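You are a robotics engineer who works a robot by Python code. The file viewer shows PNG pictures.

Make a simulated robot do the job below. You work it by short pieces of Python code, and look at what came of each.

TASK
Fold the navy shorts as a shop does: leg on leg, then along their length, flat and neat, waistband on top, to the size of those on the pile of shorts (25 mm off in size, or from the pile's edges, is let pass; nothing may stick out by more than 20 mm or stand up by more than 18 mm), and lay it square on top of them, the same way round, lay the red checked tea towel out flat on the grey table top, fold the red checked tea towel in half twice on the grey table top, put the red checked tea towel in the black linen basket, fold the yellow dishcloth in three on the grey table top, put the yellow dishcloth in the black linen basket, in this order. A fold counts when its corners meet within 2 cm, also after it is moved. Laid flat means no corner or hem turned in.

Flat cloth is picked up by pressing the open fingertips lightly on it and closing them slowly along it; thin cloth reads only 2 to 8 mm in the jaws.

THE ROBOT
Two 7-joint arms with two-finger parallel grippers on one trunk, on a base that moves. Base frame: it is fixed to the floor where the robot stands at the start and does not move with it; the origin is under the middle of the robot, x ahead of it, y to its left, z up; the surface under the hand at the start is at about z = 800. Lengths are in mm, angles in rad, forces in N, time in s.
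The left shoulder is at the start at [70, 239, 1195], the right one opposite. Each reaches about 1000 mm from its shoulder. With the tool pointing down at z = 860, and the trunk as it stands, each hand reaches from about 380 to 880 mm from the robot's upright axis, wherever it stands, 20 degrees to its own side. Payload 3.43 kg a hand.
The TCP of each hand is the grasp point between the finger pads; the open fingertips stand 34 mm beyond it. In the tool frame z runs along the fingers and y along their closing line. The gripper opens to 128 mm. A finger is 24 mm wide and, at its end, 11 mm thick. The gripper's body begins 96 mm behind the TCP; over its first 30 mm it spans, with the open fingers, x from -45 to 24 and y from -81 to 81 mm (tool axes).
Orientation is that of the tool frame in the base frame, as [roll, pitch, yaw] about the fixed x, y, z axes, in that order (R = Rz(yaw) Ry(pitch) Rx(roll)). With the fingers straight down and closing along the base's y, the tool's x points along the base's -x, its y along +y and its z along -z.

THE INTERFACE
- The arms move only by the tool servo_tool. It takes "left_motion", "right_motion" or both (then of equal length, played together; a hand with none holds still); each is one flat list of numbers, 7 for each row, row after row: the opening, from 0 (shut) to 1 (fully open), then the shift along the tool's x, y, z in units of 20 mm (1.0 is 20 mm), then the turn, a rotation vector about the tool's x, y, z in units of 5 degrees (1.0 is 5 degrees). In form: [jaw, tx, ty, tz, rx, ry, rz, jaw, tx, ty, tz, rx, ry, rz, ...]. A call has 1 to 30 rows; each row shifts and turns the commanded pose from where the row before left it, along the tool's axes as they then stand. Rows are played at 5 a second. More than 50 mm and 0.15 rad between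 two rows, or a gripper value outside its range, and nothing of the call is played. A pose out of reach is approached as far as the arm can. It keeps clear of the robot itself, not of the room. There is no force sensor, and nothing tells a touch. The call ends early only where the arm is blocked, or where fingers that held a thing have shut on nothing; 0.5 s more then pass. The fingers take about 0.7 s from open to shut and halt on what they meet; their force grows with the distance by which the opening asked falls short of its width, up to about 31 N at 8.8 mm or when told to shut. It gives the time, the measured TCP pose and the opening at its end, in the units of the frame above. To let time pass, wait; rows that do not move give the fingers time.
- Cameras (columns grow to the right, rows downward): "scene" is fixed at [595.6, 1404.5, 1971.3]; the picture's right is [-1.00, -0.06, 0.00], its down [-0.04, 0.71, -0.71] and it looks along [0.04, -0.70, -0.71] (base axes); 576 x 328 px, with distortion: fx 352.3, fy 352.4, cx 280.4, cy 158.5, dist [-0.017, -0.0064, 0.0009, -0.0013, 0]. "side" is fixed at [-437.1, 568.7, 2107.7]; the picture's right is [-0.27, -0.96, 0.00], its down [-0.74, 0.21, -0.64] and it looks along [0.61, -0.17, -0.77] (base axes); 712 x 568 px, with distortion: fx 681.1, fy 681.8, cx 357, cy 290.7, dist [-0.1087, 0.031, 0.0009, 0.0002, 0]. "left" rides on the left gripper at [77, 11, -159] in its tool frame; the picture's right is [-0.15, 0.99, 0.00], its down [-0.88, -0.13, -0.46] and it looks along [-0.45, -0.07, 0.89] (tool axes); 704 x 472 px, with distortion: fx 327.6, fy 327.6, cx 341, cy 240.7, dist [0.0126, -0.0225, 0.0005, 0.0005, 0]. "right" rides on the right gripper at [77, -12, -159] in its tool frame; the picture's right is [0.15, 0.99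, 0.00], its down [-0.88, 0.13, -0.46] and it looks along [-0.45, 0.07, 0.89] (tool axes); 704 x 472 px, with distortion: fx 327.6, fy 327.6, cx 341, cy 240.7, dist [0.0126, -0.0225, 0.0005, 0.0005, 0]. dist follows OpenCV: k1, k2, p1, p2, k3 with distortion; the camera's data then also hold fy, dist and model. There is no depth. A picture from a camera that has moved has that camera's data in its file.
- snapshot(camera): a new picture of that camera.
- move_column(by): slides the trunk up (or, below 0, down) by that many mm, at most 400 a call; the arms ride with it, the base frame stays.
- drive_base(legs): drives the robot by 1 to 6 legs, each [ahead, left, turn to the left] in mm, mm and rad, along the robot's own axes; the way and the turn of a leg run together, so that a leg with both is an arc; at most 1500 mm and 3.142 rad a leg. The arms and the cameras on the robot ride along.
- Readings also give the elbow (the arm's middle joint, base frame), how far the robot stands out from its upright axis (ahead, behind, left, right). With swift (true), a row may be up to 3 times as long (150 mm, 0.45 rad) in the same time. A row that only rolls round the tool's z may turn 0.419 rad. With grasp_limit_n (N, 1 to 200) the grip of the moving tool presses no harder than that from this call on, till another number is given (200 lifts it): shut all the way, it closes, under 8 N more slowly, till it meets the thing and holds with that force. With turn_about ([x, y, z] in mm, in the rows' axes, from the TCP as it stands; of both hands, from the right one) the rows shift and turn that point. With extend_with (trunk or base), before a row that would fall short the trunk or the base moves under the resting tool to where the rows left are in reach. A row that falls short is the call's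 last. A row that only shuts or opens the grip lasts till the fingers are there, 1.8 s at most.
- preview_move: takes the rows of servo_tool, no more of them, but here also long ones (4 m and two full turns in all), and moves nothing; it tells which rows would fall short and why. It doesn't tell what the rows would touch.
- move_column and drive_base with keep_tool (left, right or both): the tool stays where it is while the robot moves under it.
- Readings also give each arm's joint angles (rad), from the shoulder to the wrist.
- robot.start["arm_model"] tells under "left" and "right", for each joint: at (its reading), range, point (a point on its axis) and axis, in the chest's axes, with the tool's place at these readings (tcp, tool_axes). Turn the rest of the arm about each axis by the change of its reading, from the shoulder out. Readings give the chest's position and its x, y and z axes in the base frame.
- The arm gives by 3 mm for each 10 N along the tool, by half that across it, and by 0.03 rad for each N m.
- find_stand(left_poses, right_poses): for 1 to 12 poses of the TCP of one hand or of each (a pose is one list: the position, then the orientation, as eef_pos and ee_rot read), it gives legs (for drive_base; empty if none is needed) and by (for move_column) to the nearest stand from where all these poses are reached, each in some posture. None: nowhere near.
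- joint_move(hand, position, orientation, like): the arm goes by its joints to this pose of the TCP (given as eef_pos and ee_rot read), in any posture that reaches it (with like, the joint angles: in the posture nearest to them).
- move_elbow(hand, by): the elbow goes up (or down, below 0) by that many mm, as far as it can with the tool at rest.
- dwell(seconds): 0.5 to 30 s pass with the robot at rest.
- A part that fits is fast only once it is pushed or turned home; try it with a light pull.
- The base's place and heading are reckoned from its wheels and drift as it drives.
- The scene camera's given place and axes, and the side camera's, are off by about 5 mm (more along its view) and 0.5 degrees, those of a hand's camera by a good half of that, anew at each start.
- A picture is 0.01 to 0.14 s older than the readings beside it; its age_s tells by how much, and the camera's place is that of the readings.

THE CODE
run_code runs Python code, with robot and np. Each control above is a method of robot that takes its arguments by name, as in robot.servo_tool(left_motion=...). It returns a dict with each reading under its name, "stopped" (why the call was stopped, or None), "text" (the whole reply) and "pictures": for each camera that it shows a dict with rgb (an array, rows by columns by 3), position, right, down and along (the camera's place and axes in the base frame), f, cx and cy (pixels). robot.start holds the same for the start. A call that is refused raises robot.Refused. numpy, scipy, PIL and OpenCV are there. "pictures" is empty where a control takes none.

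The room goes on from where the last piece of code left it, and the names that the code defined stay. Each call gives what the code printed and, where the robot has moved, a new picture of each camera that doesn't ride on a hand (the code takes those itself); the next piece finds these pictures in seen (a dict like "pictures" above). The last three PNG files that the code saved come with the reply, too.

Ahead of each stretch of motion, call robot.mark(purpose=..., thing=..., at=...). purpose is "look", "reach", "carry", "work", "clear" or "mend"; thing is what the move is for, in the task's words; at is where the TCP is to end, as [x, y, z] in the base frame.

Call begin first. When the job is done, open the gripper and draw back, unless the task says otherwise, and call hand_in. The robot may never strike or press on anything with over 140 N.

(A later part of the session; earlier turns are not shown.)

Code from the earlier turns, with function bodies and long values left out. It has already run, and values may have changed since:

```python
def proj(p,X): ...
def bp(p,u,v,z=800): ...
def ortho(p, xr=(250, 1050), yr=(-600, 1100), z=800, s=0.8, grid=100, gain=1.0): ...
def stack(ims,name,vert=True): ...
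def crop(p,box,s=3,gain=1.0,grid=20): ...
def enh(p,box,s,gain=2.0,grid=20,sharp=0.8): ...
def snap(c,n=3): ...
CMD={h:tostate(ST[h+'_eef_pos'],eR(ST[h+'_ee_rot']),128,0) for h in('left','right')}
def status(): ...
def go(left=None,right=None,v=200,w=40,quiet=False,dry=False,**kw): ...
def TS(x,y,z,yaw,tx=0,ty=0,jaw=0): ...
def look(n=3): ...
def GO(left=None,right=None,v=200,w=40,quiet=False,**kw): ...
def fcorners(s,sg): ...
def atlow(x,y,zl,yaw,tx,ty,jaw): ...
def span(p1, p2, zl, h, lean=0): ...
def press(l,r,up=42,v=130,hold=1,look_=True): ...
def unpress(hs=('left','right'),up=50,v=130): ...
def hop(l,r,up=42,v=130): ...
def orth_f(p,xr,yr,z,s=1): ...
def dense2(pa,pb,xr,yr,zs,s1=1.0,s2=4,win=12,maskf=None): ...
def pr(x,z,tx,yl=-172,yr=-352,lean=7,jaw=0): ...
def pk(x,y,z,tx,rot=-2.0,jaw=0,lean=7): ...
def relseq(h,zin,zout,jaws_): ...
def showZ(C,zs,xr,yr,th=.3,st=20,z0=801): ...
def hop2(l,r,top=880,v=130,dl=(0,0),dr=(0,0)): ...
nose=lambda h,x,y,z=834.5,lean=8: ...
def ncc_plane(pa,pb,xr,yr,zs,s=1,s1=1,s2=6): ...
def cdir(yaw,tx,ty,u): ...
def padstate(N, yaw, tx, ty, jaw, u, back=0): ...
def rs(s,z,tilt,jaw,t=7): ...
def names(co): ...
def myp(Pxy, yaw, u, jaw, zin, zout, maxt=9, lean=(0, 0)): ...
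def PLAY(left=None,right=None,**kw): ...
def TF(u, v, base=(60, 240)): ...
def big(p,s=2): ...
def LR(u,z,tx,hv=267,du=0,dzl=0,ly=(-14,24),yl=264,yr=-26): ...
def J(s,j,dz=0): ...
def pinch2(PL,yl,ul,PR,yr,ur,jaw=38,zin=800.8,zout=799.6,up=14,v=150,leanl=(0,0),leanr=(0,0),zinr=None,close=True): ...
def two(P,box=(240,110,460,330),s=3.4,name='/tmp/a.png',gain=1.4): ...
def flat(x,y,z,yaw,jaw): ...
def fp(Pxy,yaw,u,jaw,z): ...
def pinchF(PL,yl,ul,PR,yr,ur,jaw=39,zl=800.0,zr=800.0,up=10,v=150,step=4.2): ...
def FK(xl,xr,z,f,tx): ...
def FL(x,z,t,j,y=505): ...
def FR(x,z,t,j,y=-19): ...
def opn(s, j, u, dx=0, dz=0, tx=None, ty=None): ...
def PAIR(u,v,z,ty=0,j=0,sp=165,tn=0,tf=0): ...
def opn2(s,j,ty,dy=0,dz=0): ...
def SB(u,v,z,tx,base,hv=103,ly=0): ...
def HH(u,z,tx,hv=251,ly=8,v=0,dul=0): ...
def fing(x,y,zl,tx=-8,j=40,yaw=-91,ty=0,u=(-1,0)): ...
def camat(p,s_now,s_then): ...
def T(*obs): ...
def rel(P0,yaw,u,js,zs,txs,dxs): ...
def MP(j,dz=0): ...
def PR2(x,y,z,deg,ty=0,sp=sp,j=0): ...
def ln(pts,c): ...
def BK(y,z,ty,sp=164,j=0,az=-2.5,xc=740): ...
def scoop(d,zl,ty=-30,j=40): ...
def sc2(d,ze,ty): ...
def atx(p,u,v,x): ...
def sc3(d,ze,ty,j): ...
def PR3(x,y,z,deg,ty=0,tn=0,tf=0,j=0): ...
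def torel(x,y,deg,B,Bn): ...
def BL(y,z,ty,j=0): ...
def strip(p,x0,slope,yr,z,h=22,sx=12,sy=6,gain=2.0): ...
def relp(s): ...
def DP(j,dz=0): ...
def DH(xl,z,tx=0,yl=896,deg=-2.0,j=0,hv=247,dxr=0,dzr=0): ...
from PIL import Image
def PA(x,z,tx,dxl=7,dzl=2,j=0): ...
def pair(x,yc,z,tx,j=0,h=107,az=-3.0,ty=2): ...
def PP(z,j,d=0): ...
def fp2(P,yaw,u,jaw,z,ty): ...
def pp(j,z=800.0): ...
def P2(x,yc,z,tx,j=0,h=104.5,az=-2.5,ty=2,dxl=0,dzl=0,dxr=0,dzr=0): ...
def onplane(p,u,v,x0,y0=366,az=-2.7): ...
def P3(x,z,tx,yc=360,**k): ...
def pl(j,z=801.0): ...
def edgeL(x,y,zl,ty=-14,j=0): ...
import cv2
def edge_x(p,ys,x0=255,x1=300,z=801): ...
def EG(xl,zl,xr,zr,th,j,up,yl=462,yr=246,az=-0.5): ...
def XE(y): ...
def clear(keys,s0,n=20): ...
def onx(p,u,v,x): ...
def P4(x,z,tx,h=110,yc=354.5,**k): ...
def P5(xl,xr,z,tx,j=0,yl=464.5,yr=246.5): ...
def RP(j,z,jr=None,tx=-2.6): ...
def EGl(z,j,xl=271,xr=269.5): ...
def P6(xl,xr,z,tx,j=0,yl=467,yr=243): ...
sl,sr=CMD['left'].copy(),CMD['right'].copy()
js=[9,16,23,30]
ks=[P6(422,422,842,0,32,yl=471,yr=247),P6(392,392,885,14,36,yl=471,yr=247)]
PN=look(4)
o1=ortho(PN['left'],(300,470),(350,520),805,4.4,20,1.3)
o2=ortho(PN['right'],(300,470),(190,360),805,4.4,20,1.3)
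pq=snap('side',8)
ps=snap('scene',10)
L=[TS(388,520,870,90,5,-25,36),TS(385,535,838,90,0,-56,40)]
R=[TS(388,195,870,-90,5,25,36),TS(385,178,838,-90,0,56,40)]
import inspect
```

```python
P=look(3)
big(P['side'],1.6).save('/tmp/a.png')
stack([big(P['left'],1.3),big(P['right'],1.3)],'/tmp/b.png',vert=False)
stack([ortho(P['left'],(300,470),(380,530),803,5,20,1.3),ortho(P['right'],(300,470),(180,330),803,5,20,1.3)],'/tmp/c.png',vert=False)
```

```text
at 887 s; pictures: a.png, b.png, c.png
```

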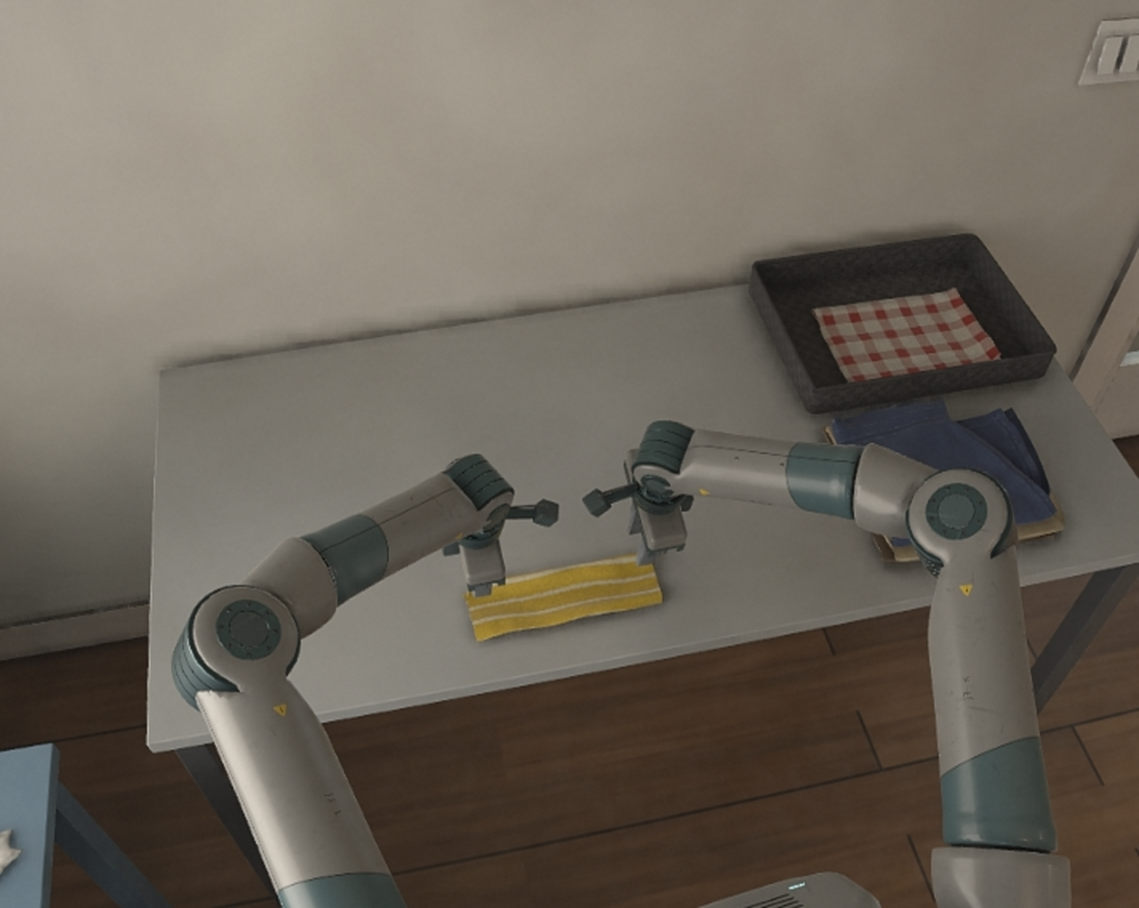

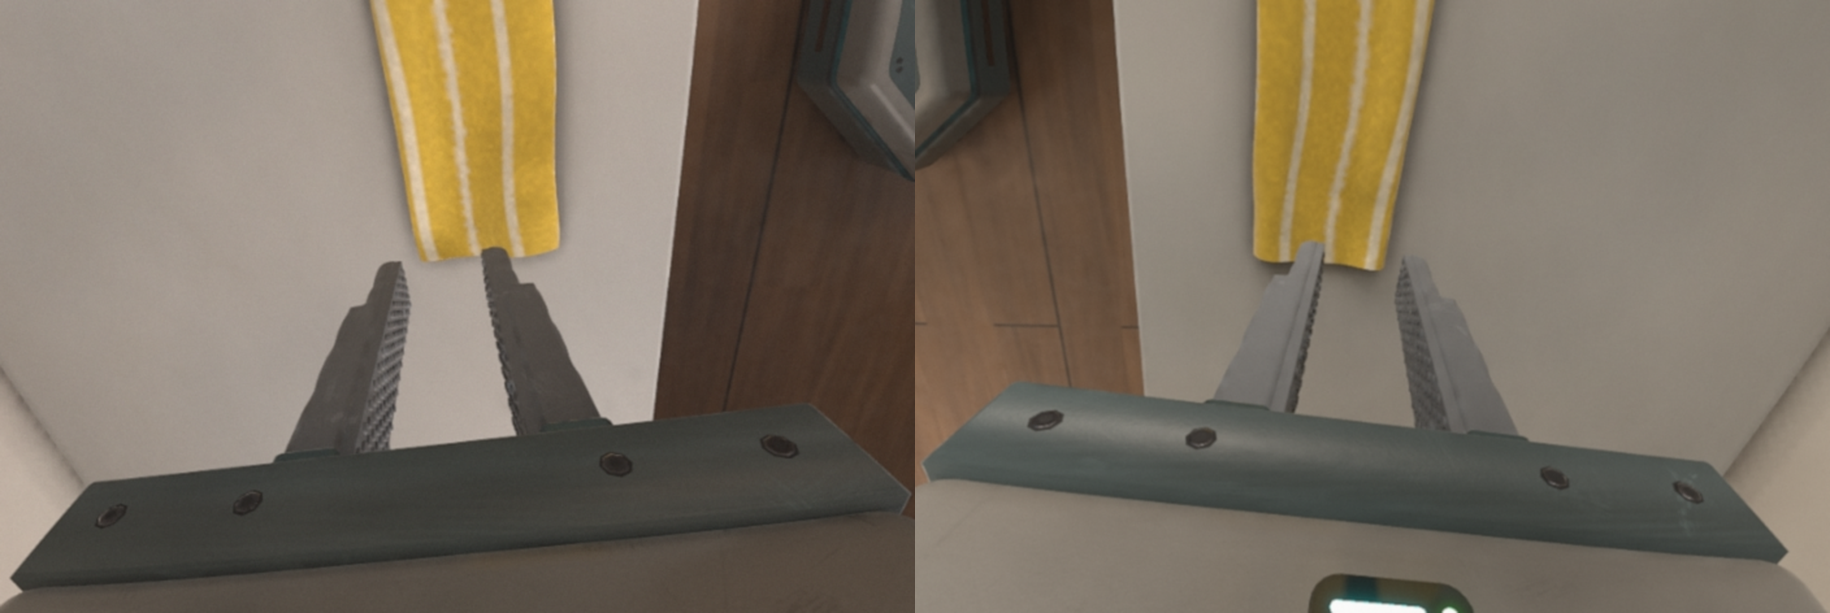

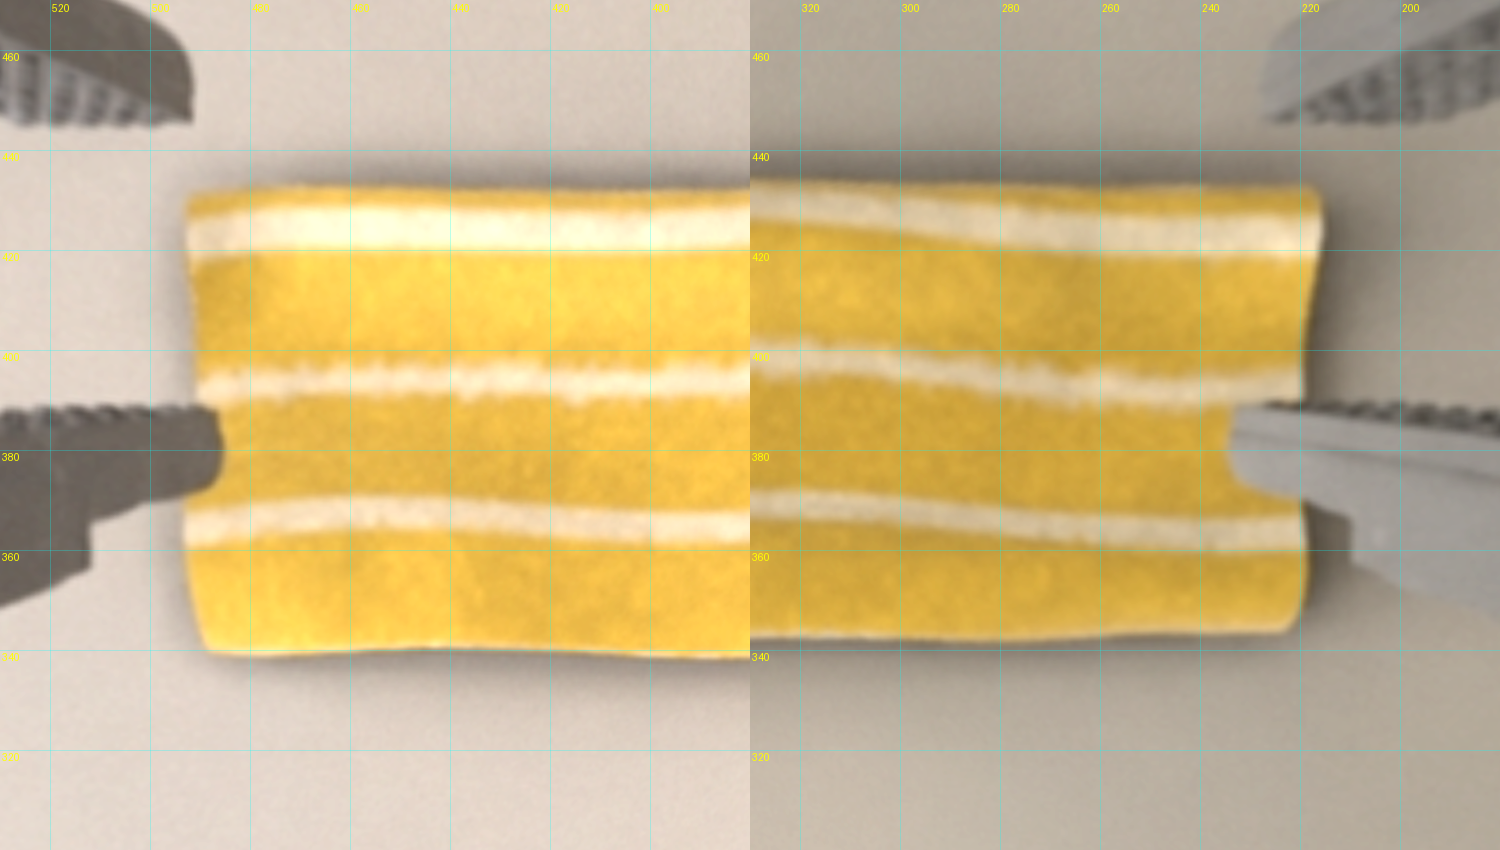

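```python
robot.mark(purpose="look",thing="yellow dishcloth (hidden corners of the inner flap)",at=[385,563,857])
L=[TS(388,520,870,90,5,-25,36),TS(385,535,838,90,0,-56,40)]; R=[TS(388,195,870,-90,5,25,36),TS(385,178,838,-90,0,56,40)]
GO(left=L,right=R,v=150,w=45)
status()
PE=look(4)
stack([big(PE['left'],1.3),big(PE['right'],1.3)],'/tmp/b.png',vert=False)
```

```text
left meas [384.8 563.8 856.5  90.2   0.2 -55.7  38.9] err [-0.2  0.6 -0.5  0.2  0.2  0.3] q [ 1.4   0.77 -1.59  1.11 -0.63  1.14 -1.49] elb [62.0, 858.0, 1054.0]
right meas [384.8 151.  856.3 -89.9  -0.   56.1  38.5] err [-0.2  1.2 -0.7  0.1 -0.   0.1] q [ 1.39  0.61 -1.56  0.96 -0.65  1.23 -1.54] elb [53.0, -114.0, 1046.0]
t 890.4 chest [-353.0, 364.5, 1111.0] base [-360.0, 366.7, -0.047]
left meas [384.8 563.8 856.5  90.2   0.2 -55.7  38.9] err [-0.2  0.6 -0.5  0.2  0.2  0.3] q [ 1.4   0.77 -1.59  1.11 -0.63  1.14 -1.49] elb [62.0, 858.0, 1054.0]
right meas [384.8 151.  856.3 -89.9  -0.   56.1  38.5] err [-0.2  1.2 -0.7  0.1 -0.   0.1] q [ 1.39  0.61 -1.56  0.96 -0.65  1.23 -1.54] elb [53.0, -114.0, 1046.0]
t 890.4 chest [-353.0, 364.5, 1111.0] base [-360.0, 366.7, -0.047]
at 890 s; pictures: scene, side, b.png
```

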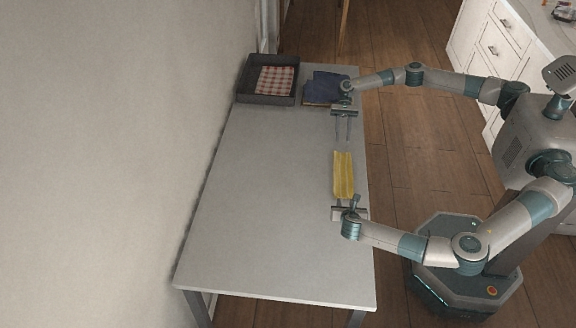

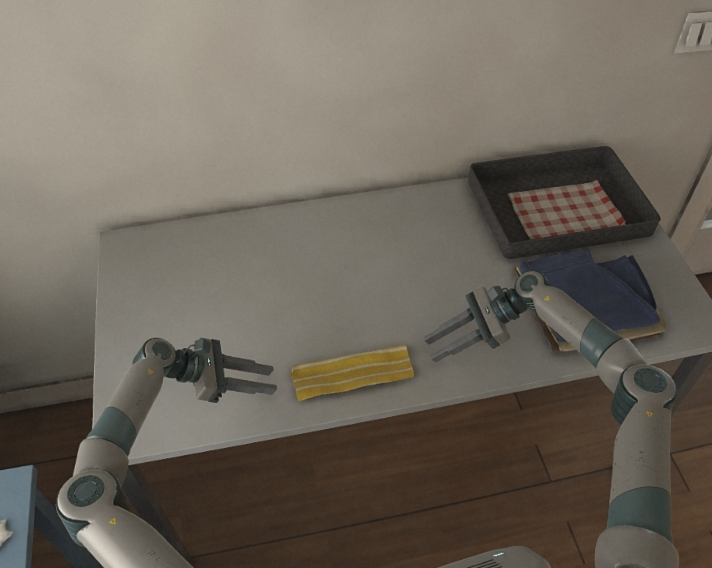

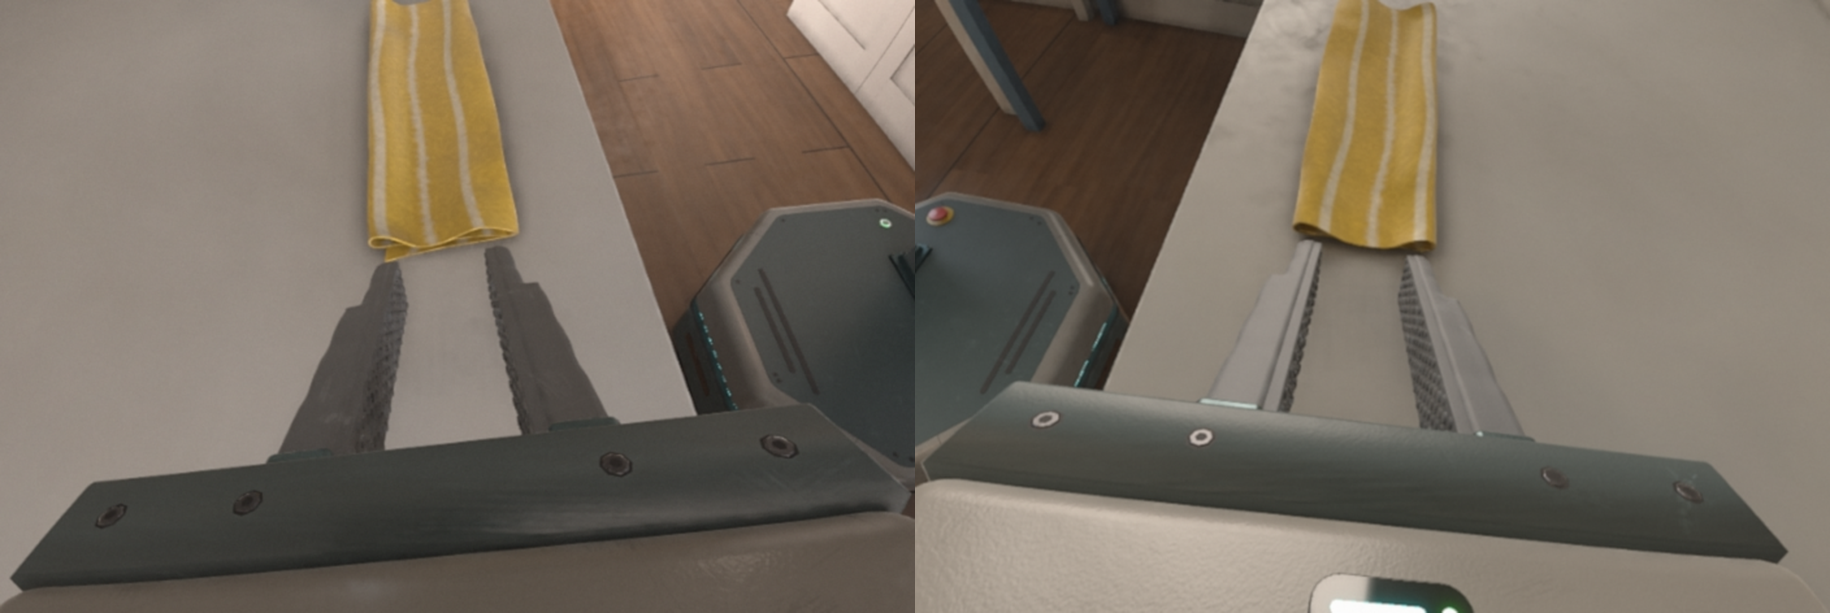

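```python
PE=look(8)
stack([enh(PE['left'],(270,150,410,215),10,gain=1.4,grid=10),enh(PE['right'],(280,150,420,215),10,gain=2.2,grid=10)],'/tmp/a.png',vert=True)
print(PE['left']['position'],PE['right']['position'])
```

```text
[ 373.15  646.01 1007.86] [ 373.19   61.85 1007.39]
at 890 s; pictures: a.png
```

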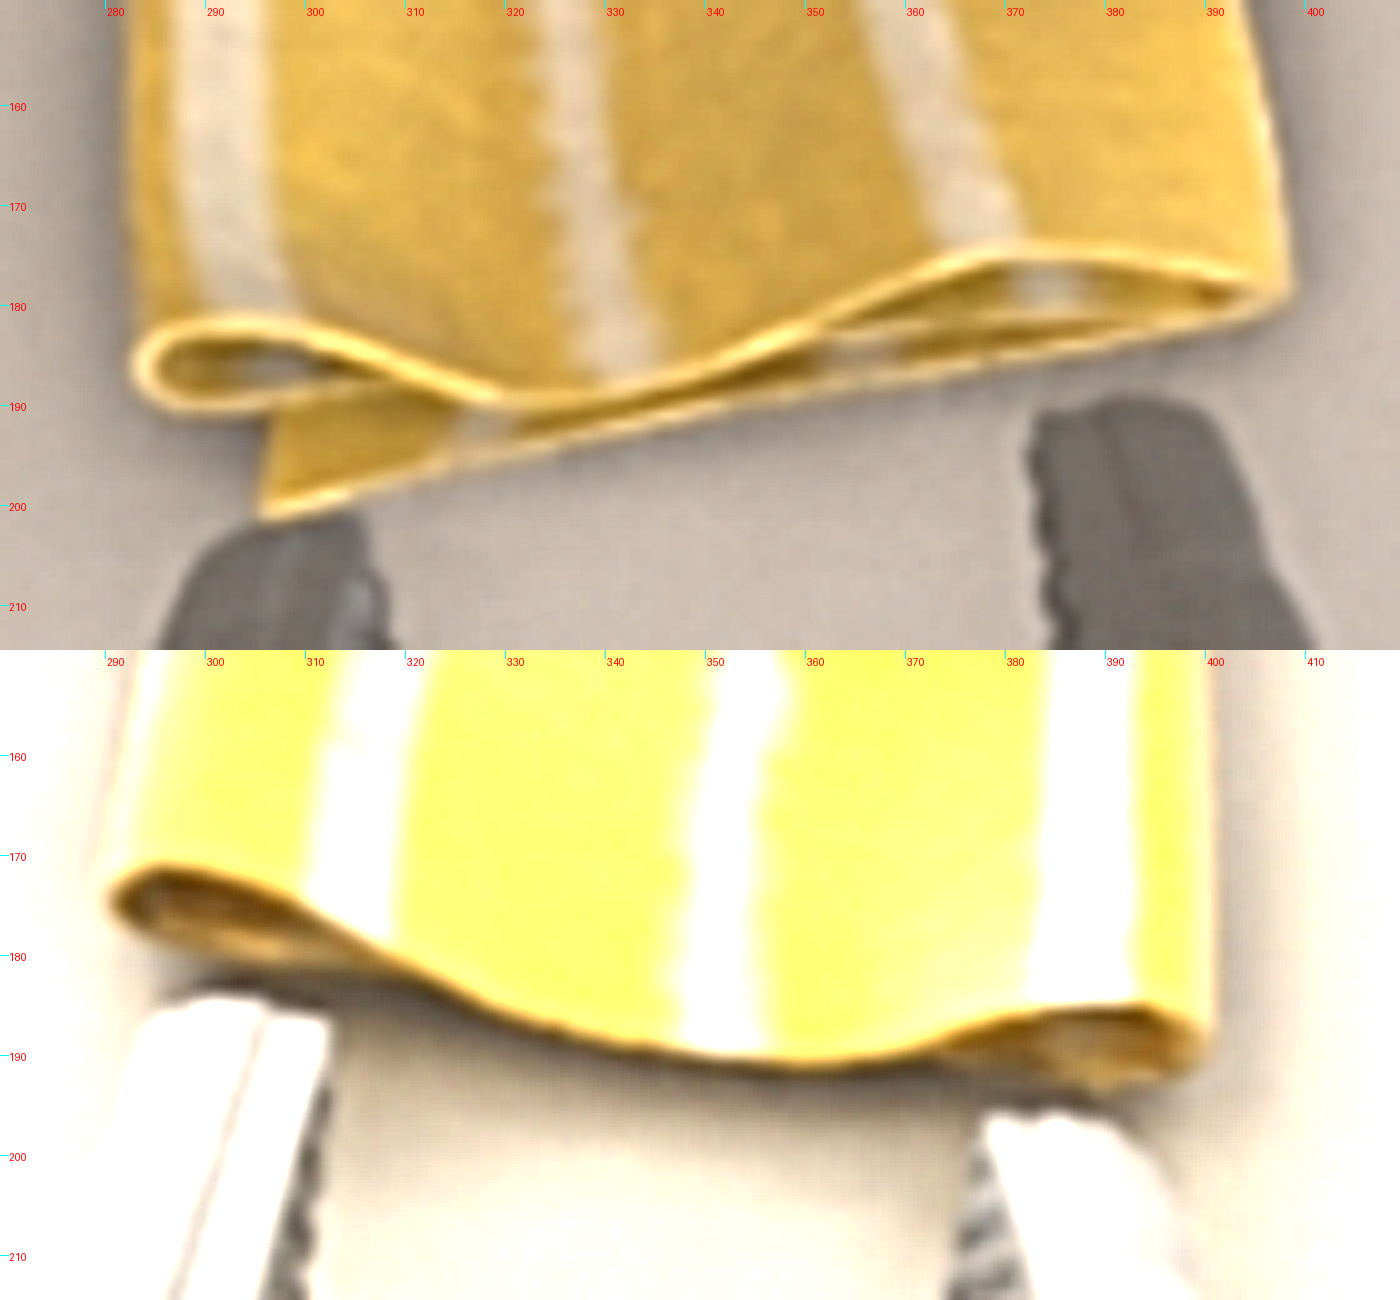

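```python
def gam(p,box,s,g=0.6,sharp=1.2):
    I=crop(p,box,s,1.0,0); a=np.asarray(I).astype(np.float32)
    b=cv2.GaussianBlur(a,(0,0),s*1.2); a=np.clip(a+sharp*(a-b),0,255)
    return Image.fromarray((255*(a/255)**g).astype(np.uint8))
stack([gam(PE['right'],(285,162,335,192),24),gam(PE['right'],(360,175,410,200),24)],'/tmp/a.png')
pl,pr=PE['left'],PE['right']
print('L base corner',bp(pl,295,201,802).round(1),'L A lip (z810)',bp(pl,283,186,812).round(1),'L B',bp(pl,398,178.5,807).round(1),'inner hem',bp(pl,391,180.5,804).round(1))
print('R base corner',bp(pr,390,193.5,802).round(1),'R A lip',bp(pr,400,189,812).round(1),'R B',bp(pr,290.5,174.5,807).round(1))
print(T((pl,283,186),(P['left'],*proj(P['left'],np.array([431,491,812.])))))
```

```text
L base corner [421.6 493.8 802. ] L A lip (z810) [428.3 485.5 812. ] L B [340.7 490.2 807. ] inner hem [345.7 488.8 804. ]
R base corner [424.  223.7 802. ] R A lip [429.3 221.5 812. ] R B [344.7 224.4 807. ]
(array([428.1, 489.1, 816.8]), [1.0, 1.0])
at 890 s; pictures: a.png
```

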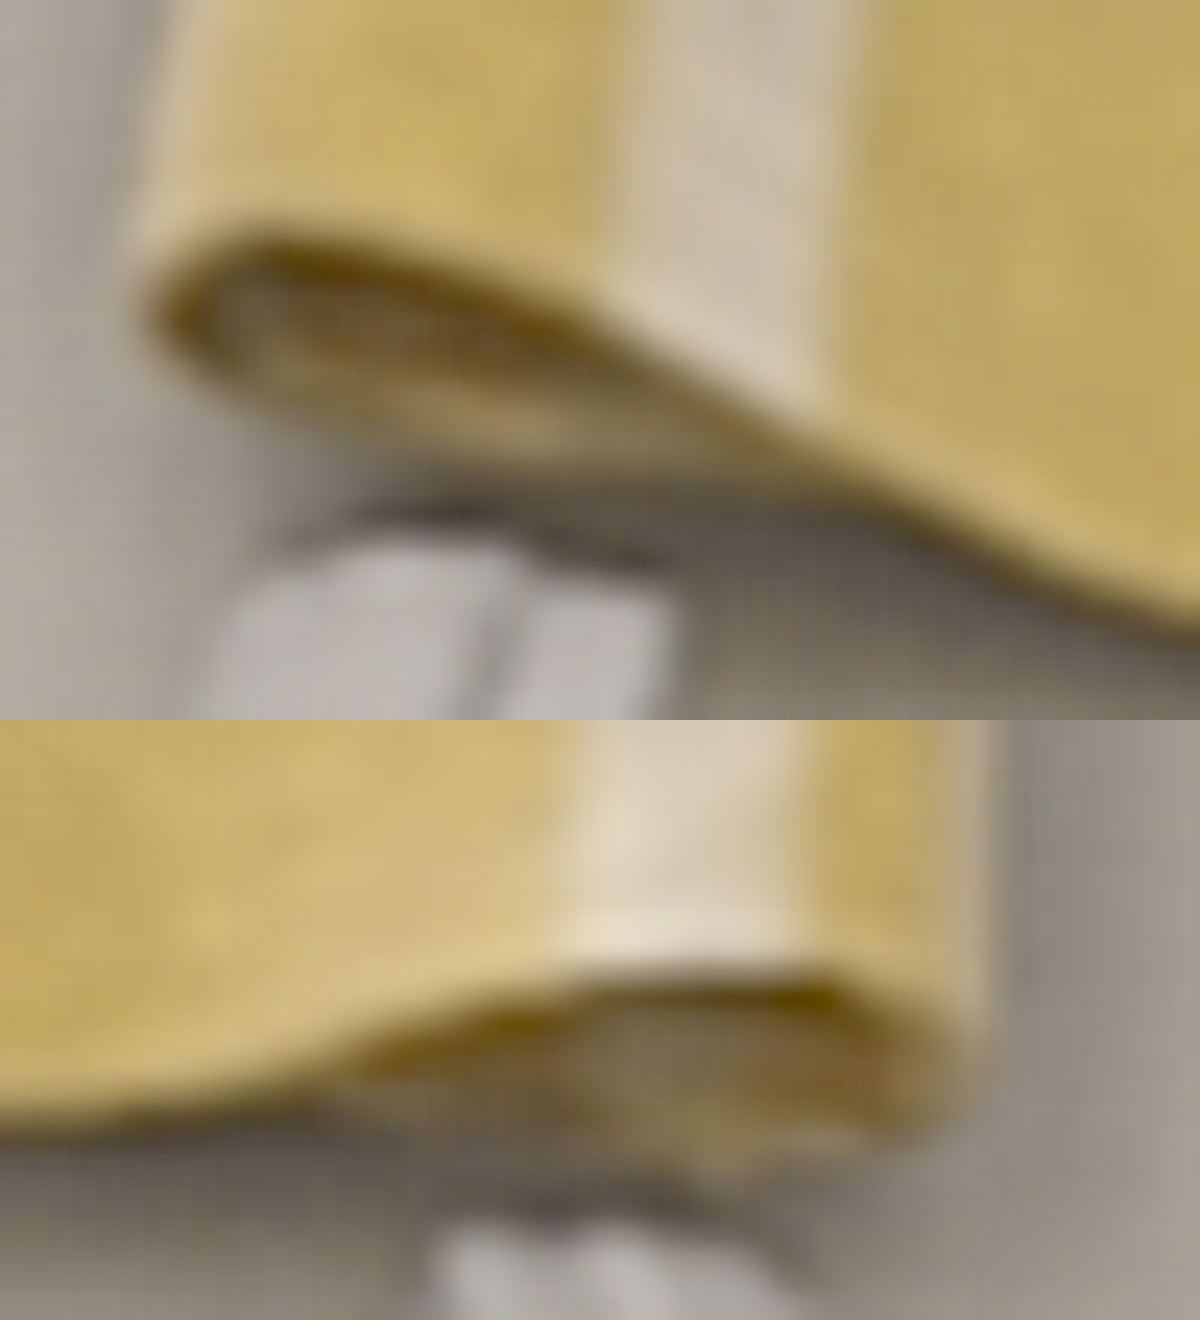

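```python
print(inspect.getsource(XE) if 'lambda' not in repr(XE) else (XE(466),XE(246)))
Ys=dict(yl=466,yr=246)
k2=EG(374.5,862,378.5,862,20,127,1,**Ys); k3=EG(374.5,822,378.5,822,20,127,1,**Ys); k4=EG(374.5,801.4,378.5,801.4,20,127,1,**Ys)
k5=EG(277.5,801.4,276,801.4,20,127,1,**Ys)
k1=(TS(350,505,868,90,10,-24,90),TS(352,207,868,-90,10,24,90))
Lk=[k[0] for k in(k1,k2,k3)];Rk=[k[1] for k in(k1,k2,k3)]
print(clear(Lk,CMD['left']),clear(Rk,CMD['right']))
for k in (k2,k3,k4,k5): print(k[0].round(1),k[1].round(1),fcorners(k[0],1).round(0)[:,[0,2]].tolist()[:4],fcorners(k[0],-1).round(0)[:,[0,2]].tolist()[:4])
k6=EG(256,760,256,760,58,62,0,**Ys);k7=EG(271,782,269.5,782,58,46,0,**Ys)
print(go(left=[k[0] for k in(k1,k2,k3,k4,k5,k6,k7)],right=[k[1] for k in(k1,k2,k3,k4,k5,k6,k7)],dry=True))
```

```text
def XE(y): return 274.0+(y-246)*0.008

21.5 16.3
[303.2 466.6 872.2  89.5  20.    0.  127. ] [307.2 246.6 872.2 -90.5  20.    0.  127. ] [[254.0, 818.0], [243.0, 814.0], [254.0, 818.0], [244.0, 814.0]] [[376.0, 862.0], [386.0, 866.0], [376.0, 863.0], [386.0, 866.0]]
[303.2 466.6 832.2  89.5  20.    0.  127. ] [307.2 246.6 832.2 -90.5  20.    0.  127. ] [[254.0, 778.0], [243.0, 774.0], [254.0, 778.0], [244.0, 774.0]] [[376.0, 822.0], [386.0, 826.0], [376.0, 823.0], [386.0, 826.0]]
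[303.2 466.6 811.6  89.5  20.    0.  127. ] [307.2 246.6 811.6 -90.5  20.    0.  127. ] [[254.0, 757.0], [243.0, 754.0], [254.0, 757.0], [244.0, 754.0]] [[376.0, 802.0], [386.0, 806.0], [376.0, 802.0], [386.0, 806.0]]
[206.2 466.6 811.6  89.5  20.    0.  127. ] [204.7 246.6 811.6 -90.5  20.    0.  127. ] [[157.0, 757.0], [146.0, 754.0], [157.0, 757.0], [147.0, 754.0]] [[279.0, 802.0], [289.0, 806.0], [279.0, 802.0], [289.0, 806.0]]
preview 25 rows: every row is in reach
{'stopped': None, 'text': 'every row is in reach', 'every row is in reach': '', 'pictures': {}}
at 890 s; pictures: scene, side
```

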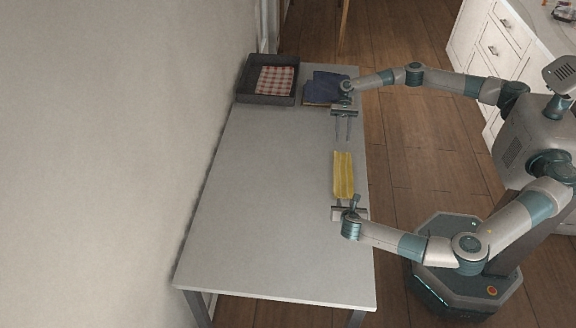

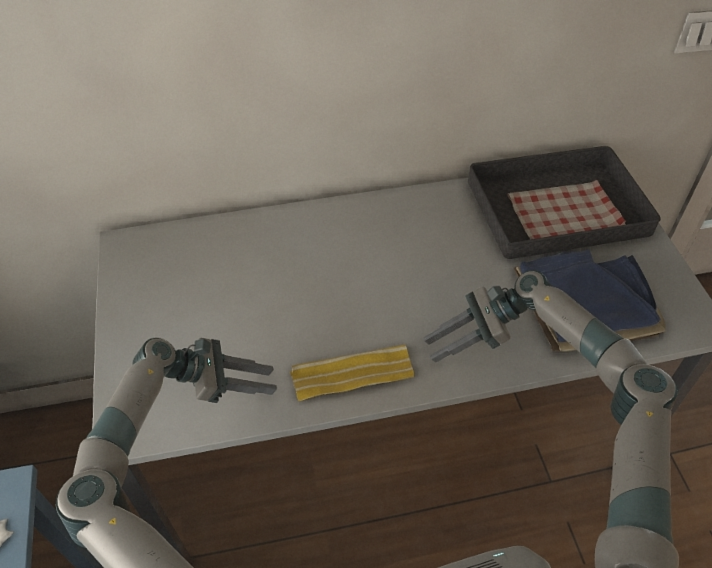

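```python
a1=(TS(410,500,845,90,0,-52,10),TS(410,212,845,-90,0,52,10))
a2=(atlow(421,473,826,90,0,-50,0),atlow(422,238,826,-90,0,50,0))
a3=(atlow(421,473,804.3,90,0,-50,0),atlow(422,238,804.3,-90,0,50,0))
a4=(atlow(421,476,828,90,0,-50,0),atlow(422,235,828,-90,0,50,0))
robot.mark(purpose="work",thing="yellow dishcloth (pat the fold flat)",at=[float(v) for v in a3[0][:3]])
GO(left=[a1[0],a2[0]],right=[a1[1],a2[1]],v=130,w=40,quiet=True)
Q0=look(2)
GO(left=[a3[0]],right=[a3[1]],v=40,w=40,quiet=True)
status()
Q1=look(3)
stack([enh(Q1['left'],(250,120,470,260),4,gain=1.3),enh(Q1['right'],(230,120,450,260),4,gain=1.3)],'/tmp/a.png')
```

```text
left meas [421.5 499.6 835.7  90.   -0.3 -49.9   0. ] err [ 0.5  0.6  0.4 -0.  -0.3  0.1] q [ 1.42  0.58 -1.62  0.96 -0.72  1.12 -1.43] elb [104.0, 790.0, 1054.0]
right meas [421.6 212.3 835.4 -89.8  -0.3  50.1   0. ] err [-0.4  0.3  0.1  0.2 -0.3  0.1] q [ 1.41  0.42 -1.59  0.78 -0.73  1.23 -1.5 ] elb [92.0, -41.0, 1047.0]
t 893.8 chest [-353.0, 364.4, 1111.0] base [-360.0, 366.7, -0.047]
at 894 s; pictures: scene, side, a.png
```

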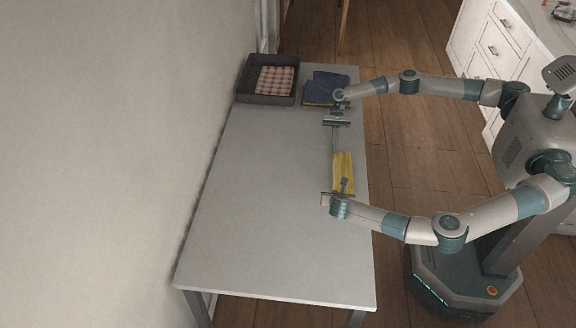

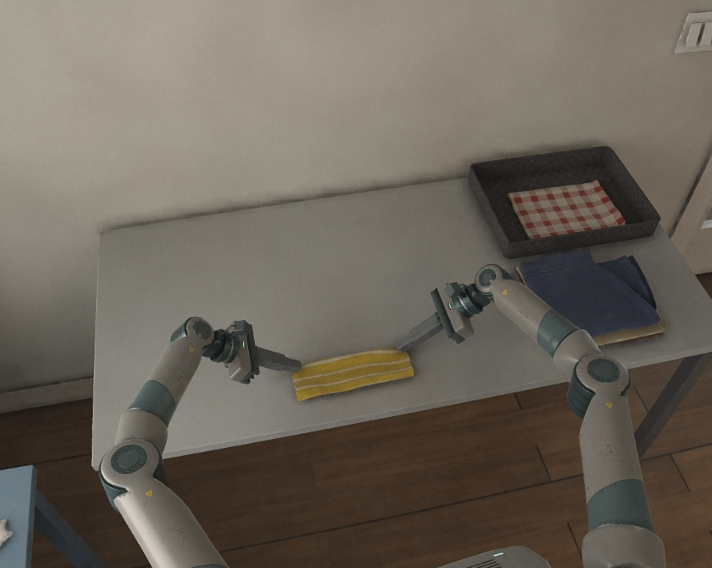

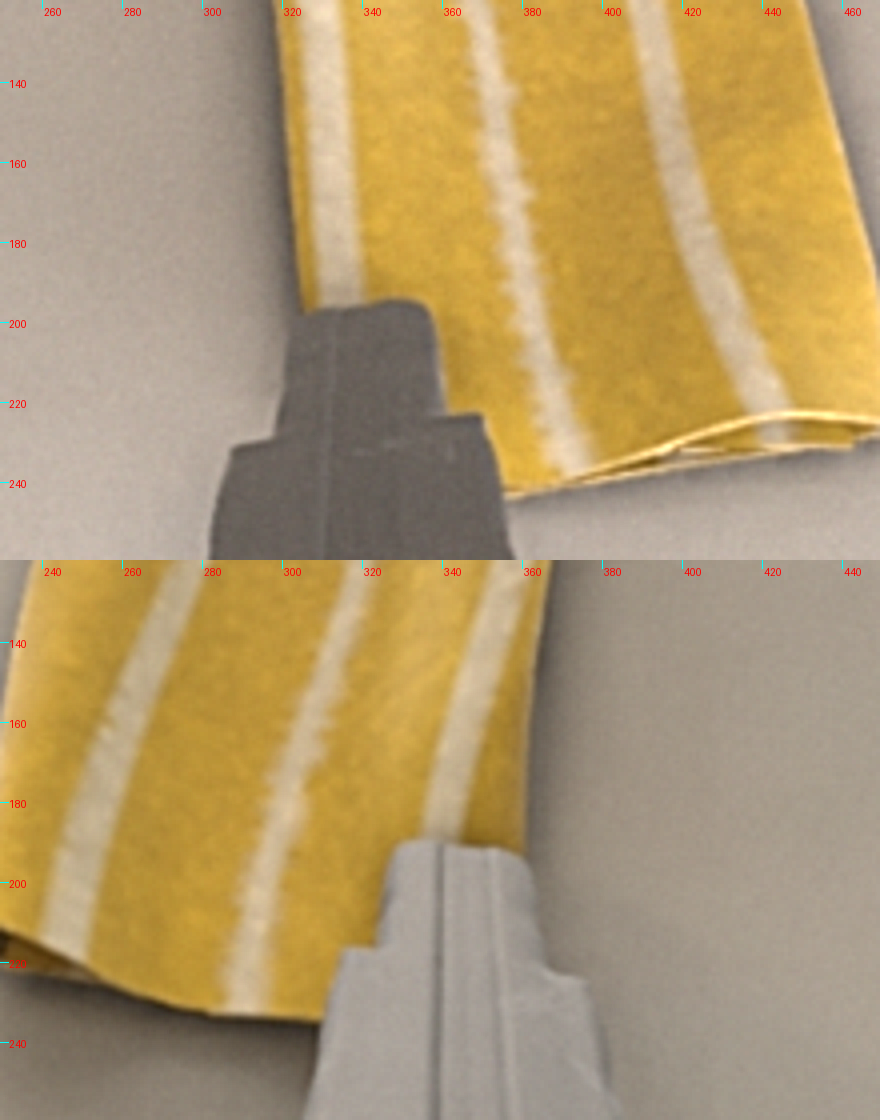

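```python
a5=(TS(385,515,850,90,0,-46,100),TS(385,197,850,-90,0,46,100))
robot.mark(purpose="clear",thing="yellow dishcloth",at=[float(v) for v in a5[0][:3]])
GO(left=[a4[0],a5[0]],right=[a4[1],a5[1]],v=80,w=40,quiet=True)
status()
Q2=look(8)
stack([enh(Q2['left'],(260,150,430,240),8,gain=1.4,grid=10),enh(Q2['right'],(260,150,430,240),8,gain=1.5,grid=10)],'/tmp/a.png')
```

```text
left meas [385.3 539.4 872.9  90.1  -0.1 -45.9  99.7] err [ 0.3 -0.1 -0.7  0.1 -0.1  0.1] q [ 1.52  0.73 -1.69  1.2  -0.78  1.09 -1.31] elb [75.0, 846.0, 1091.0]
right meas [384.6 173.5 873.  -90.   -0.1  46.  100.1] err [-0.4  1.  -0.6 -0.  -0.1  0. ] q [ 1.52  0.59 -1.67  1.07 -0.76  1.16 -1.37] elb [63.0, -106.0, 1087.0]
t 895.5 chest [-352.8, 364.4, 1110.9] base [-360.0, 366.7, -0.047]
at 895 s; pictures: scene, side, a.png
```

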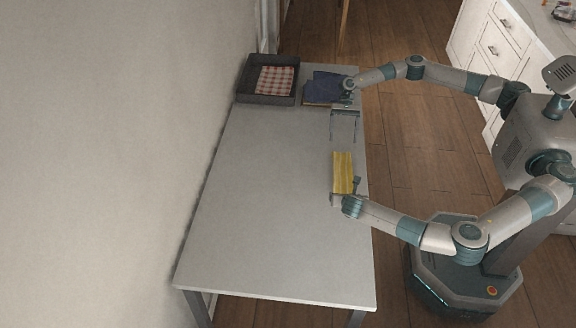

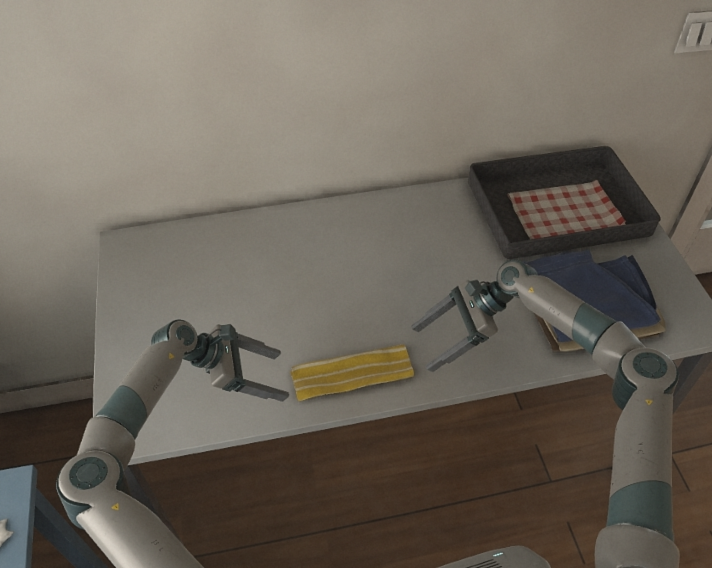

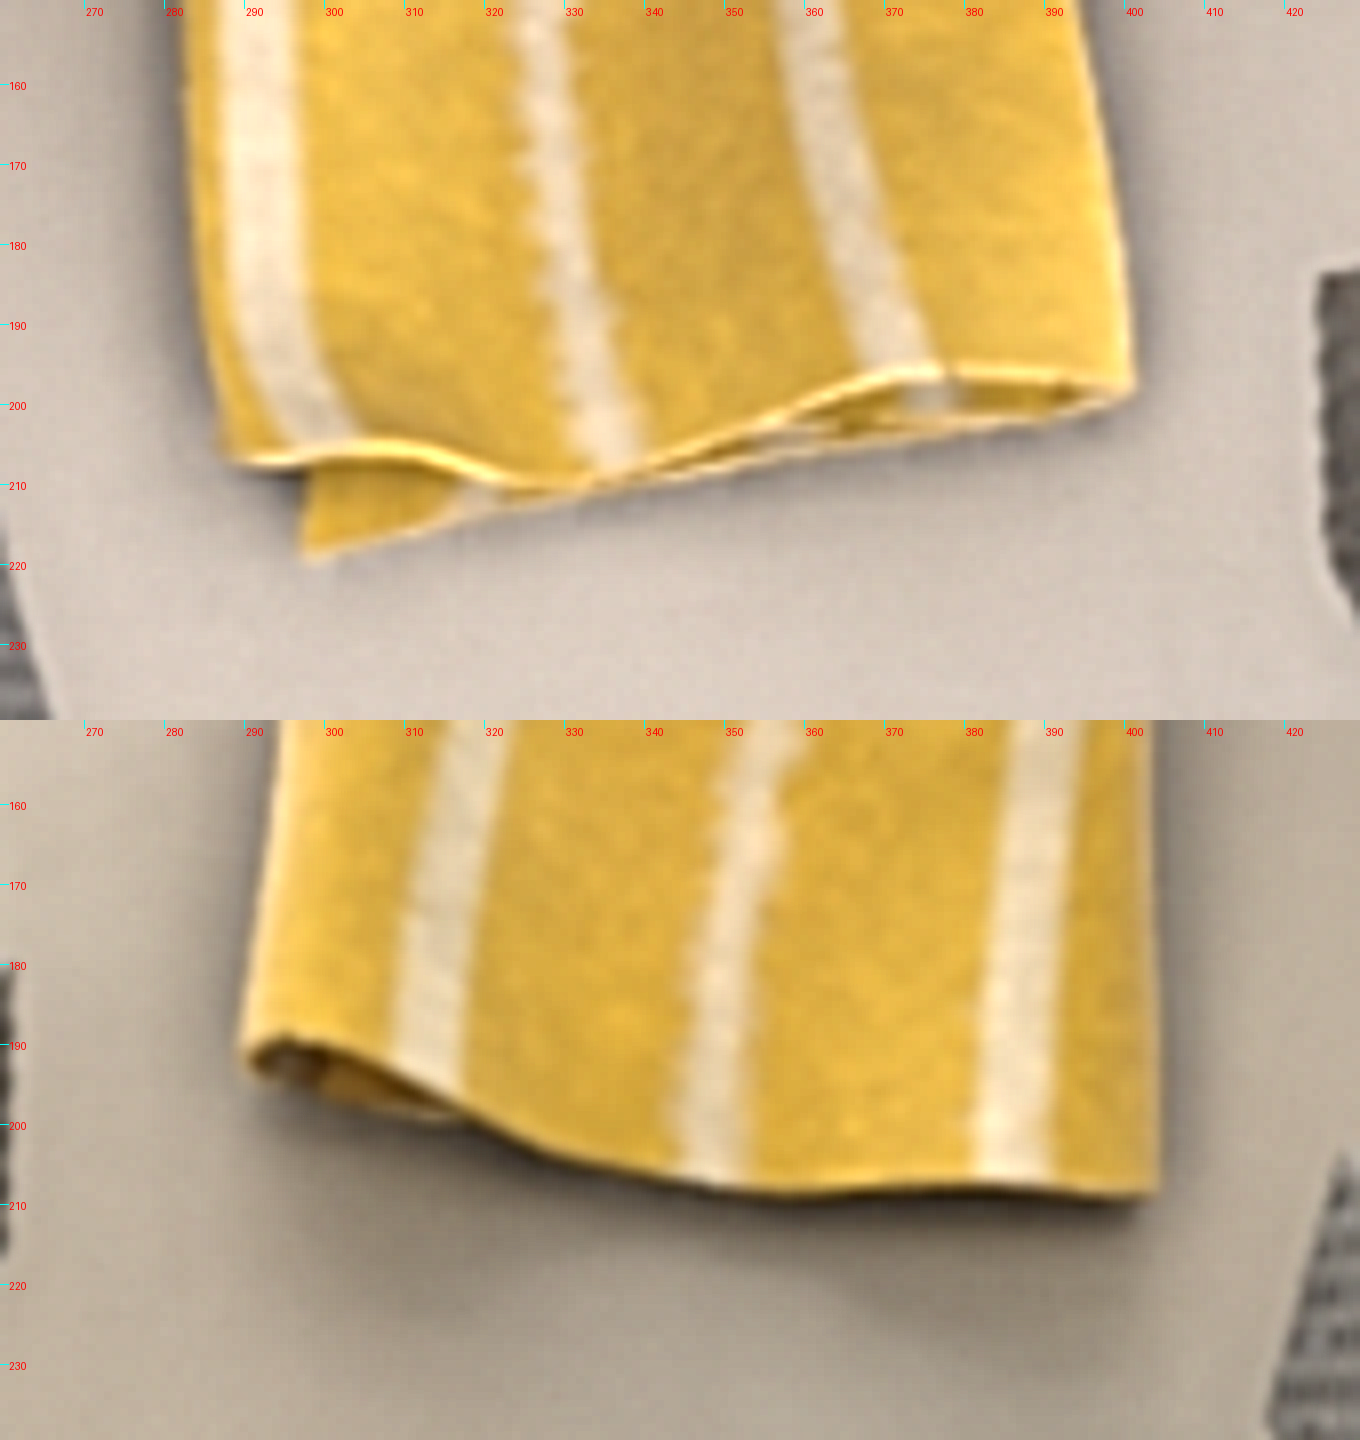

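```python
k1=(TS(345,490,868,90,11,-20,120),TS(347,222,868,-90,11,20,120))
print(clear([k1[0],k2[0]],CMD['left']),clear([k1[1],k2[1]],CMD['right']))
robot.mark(purpose="reach",thing="yellow dishcloth",at=[float(v) for v in k4[0][:3]])
GO(left=[k1[0],k2[0]],right=[k1[1],k2[1]],v=120,w=35,quiet=True)
status()
Q3=look(6)
stack([ortho(Q3['left'],(250,470),(380,530),803,4,20,1.3),ortho(Q3['right'],(250,470),(180,330),803,4,20,1.3)],'/tmp/c.png',vert=False)
two(Q3,box=(220,90,480,300),s=3)
for z in(804,808,812,816): print(z,bp(Q2['left'],287.5,206.5,z).round(1),bp(Q2['right'],404,208.5,z).round(1))
print('base corner',bp(Q2['left'],297.5,219.5,802).round(1))
print(Q3['left']['position'],Q3['right']['position'])
```

```text
27.7 23.5
left meas [303.4 467.3 872.2  89.4  20.2  -0.  125.6] err [ 0.2  0.7 -0.  -0.1  0.2 -0. ] q [ 1.98  0.45 -2.19  1.87 -1.72  1.   -0.09] elb [102.0, 745.0, 1251.0]
right meas [306.7 247.  871.3 -90.5  20.3   0.2 125.6] err [-0.5  0.4 -0.9  0.   0.3  0.2] q [ 1.98  0.35 -2.2   1.79 -1.66  0.94 -0.15] elb [79.0, -16.0, 1256.0]
t 898.6 chest [-353.4, 364.3, 1109.6] base [-360.0, 366.7, -0.047]
804 [428.9 481.9 804. ] [436.2 225.7 804. ]
808 [428.  483.8 808. ] [435.1 223.7 808. ]
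812 [427.  485.8 812. ] [434.1 221.8 812. ]
816 [426.1 487.7 816. ] [433.  219.8 816. ]
base corner [422.  493.2 802. ]
[ 238.65  388.36 1012.45] [ 241.26  322.87 1016.08]
at 899 s; pictures: scene, side, c.png, a.png
```

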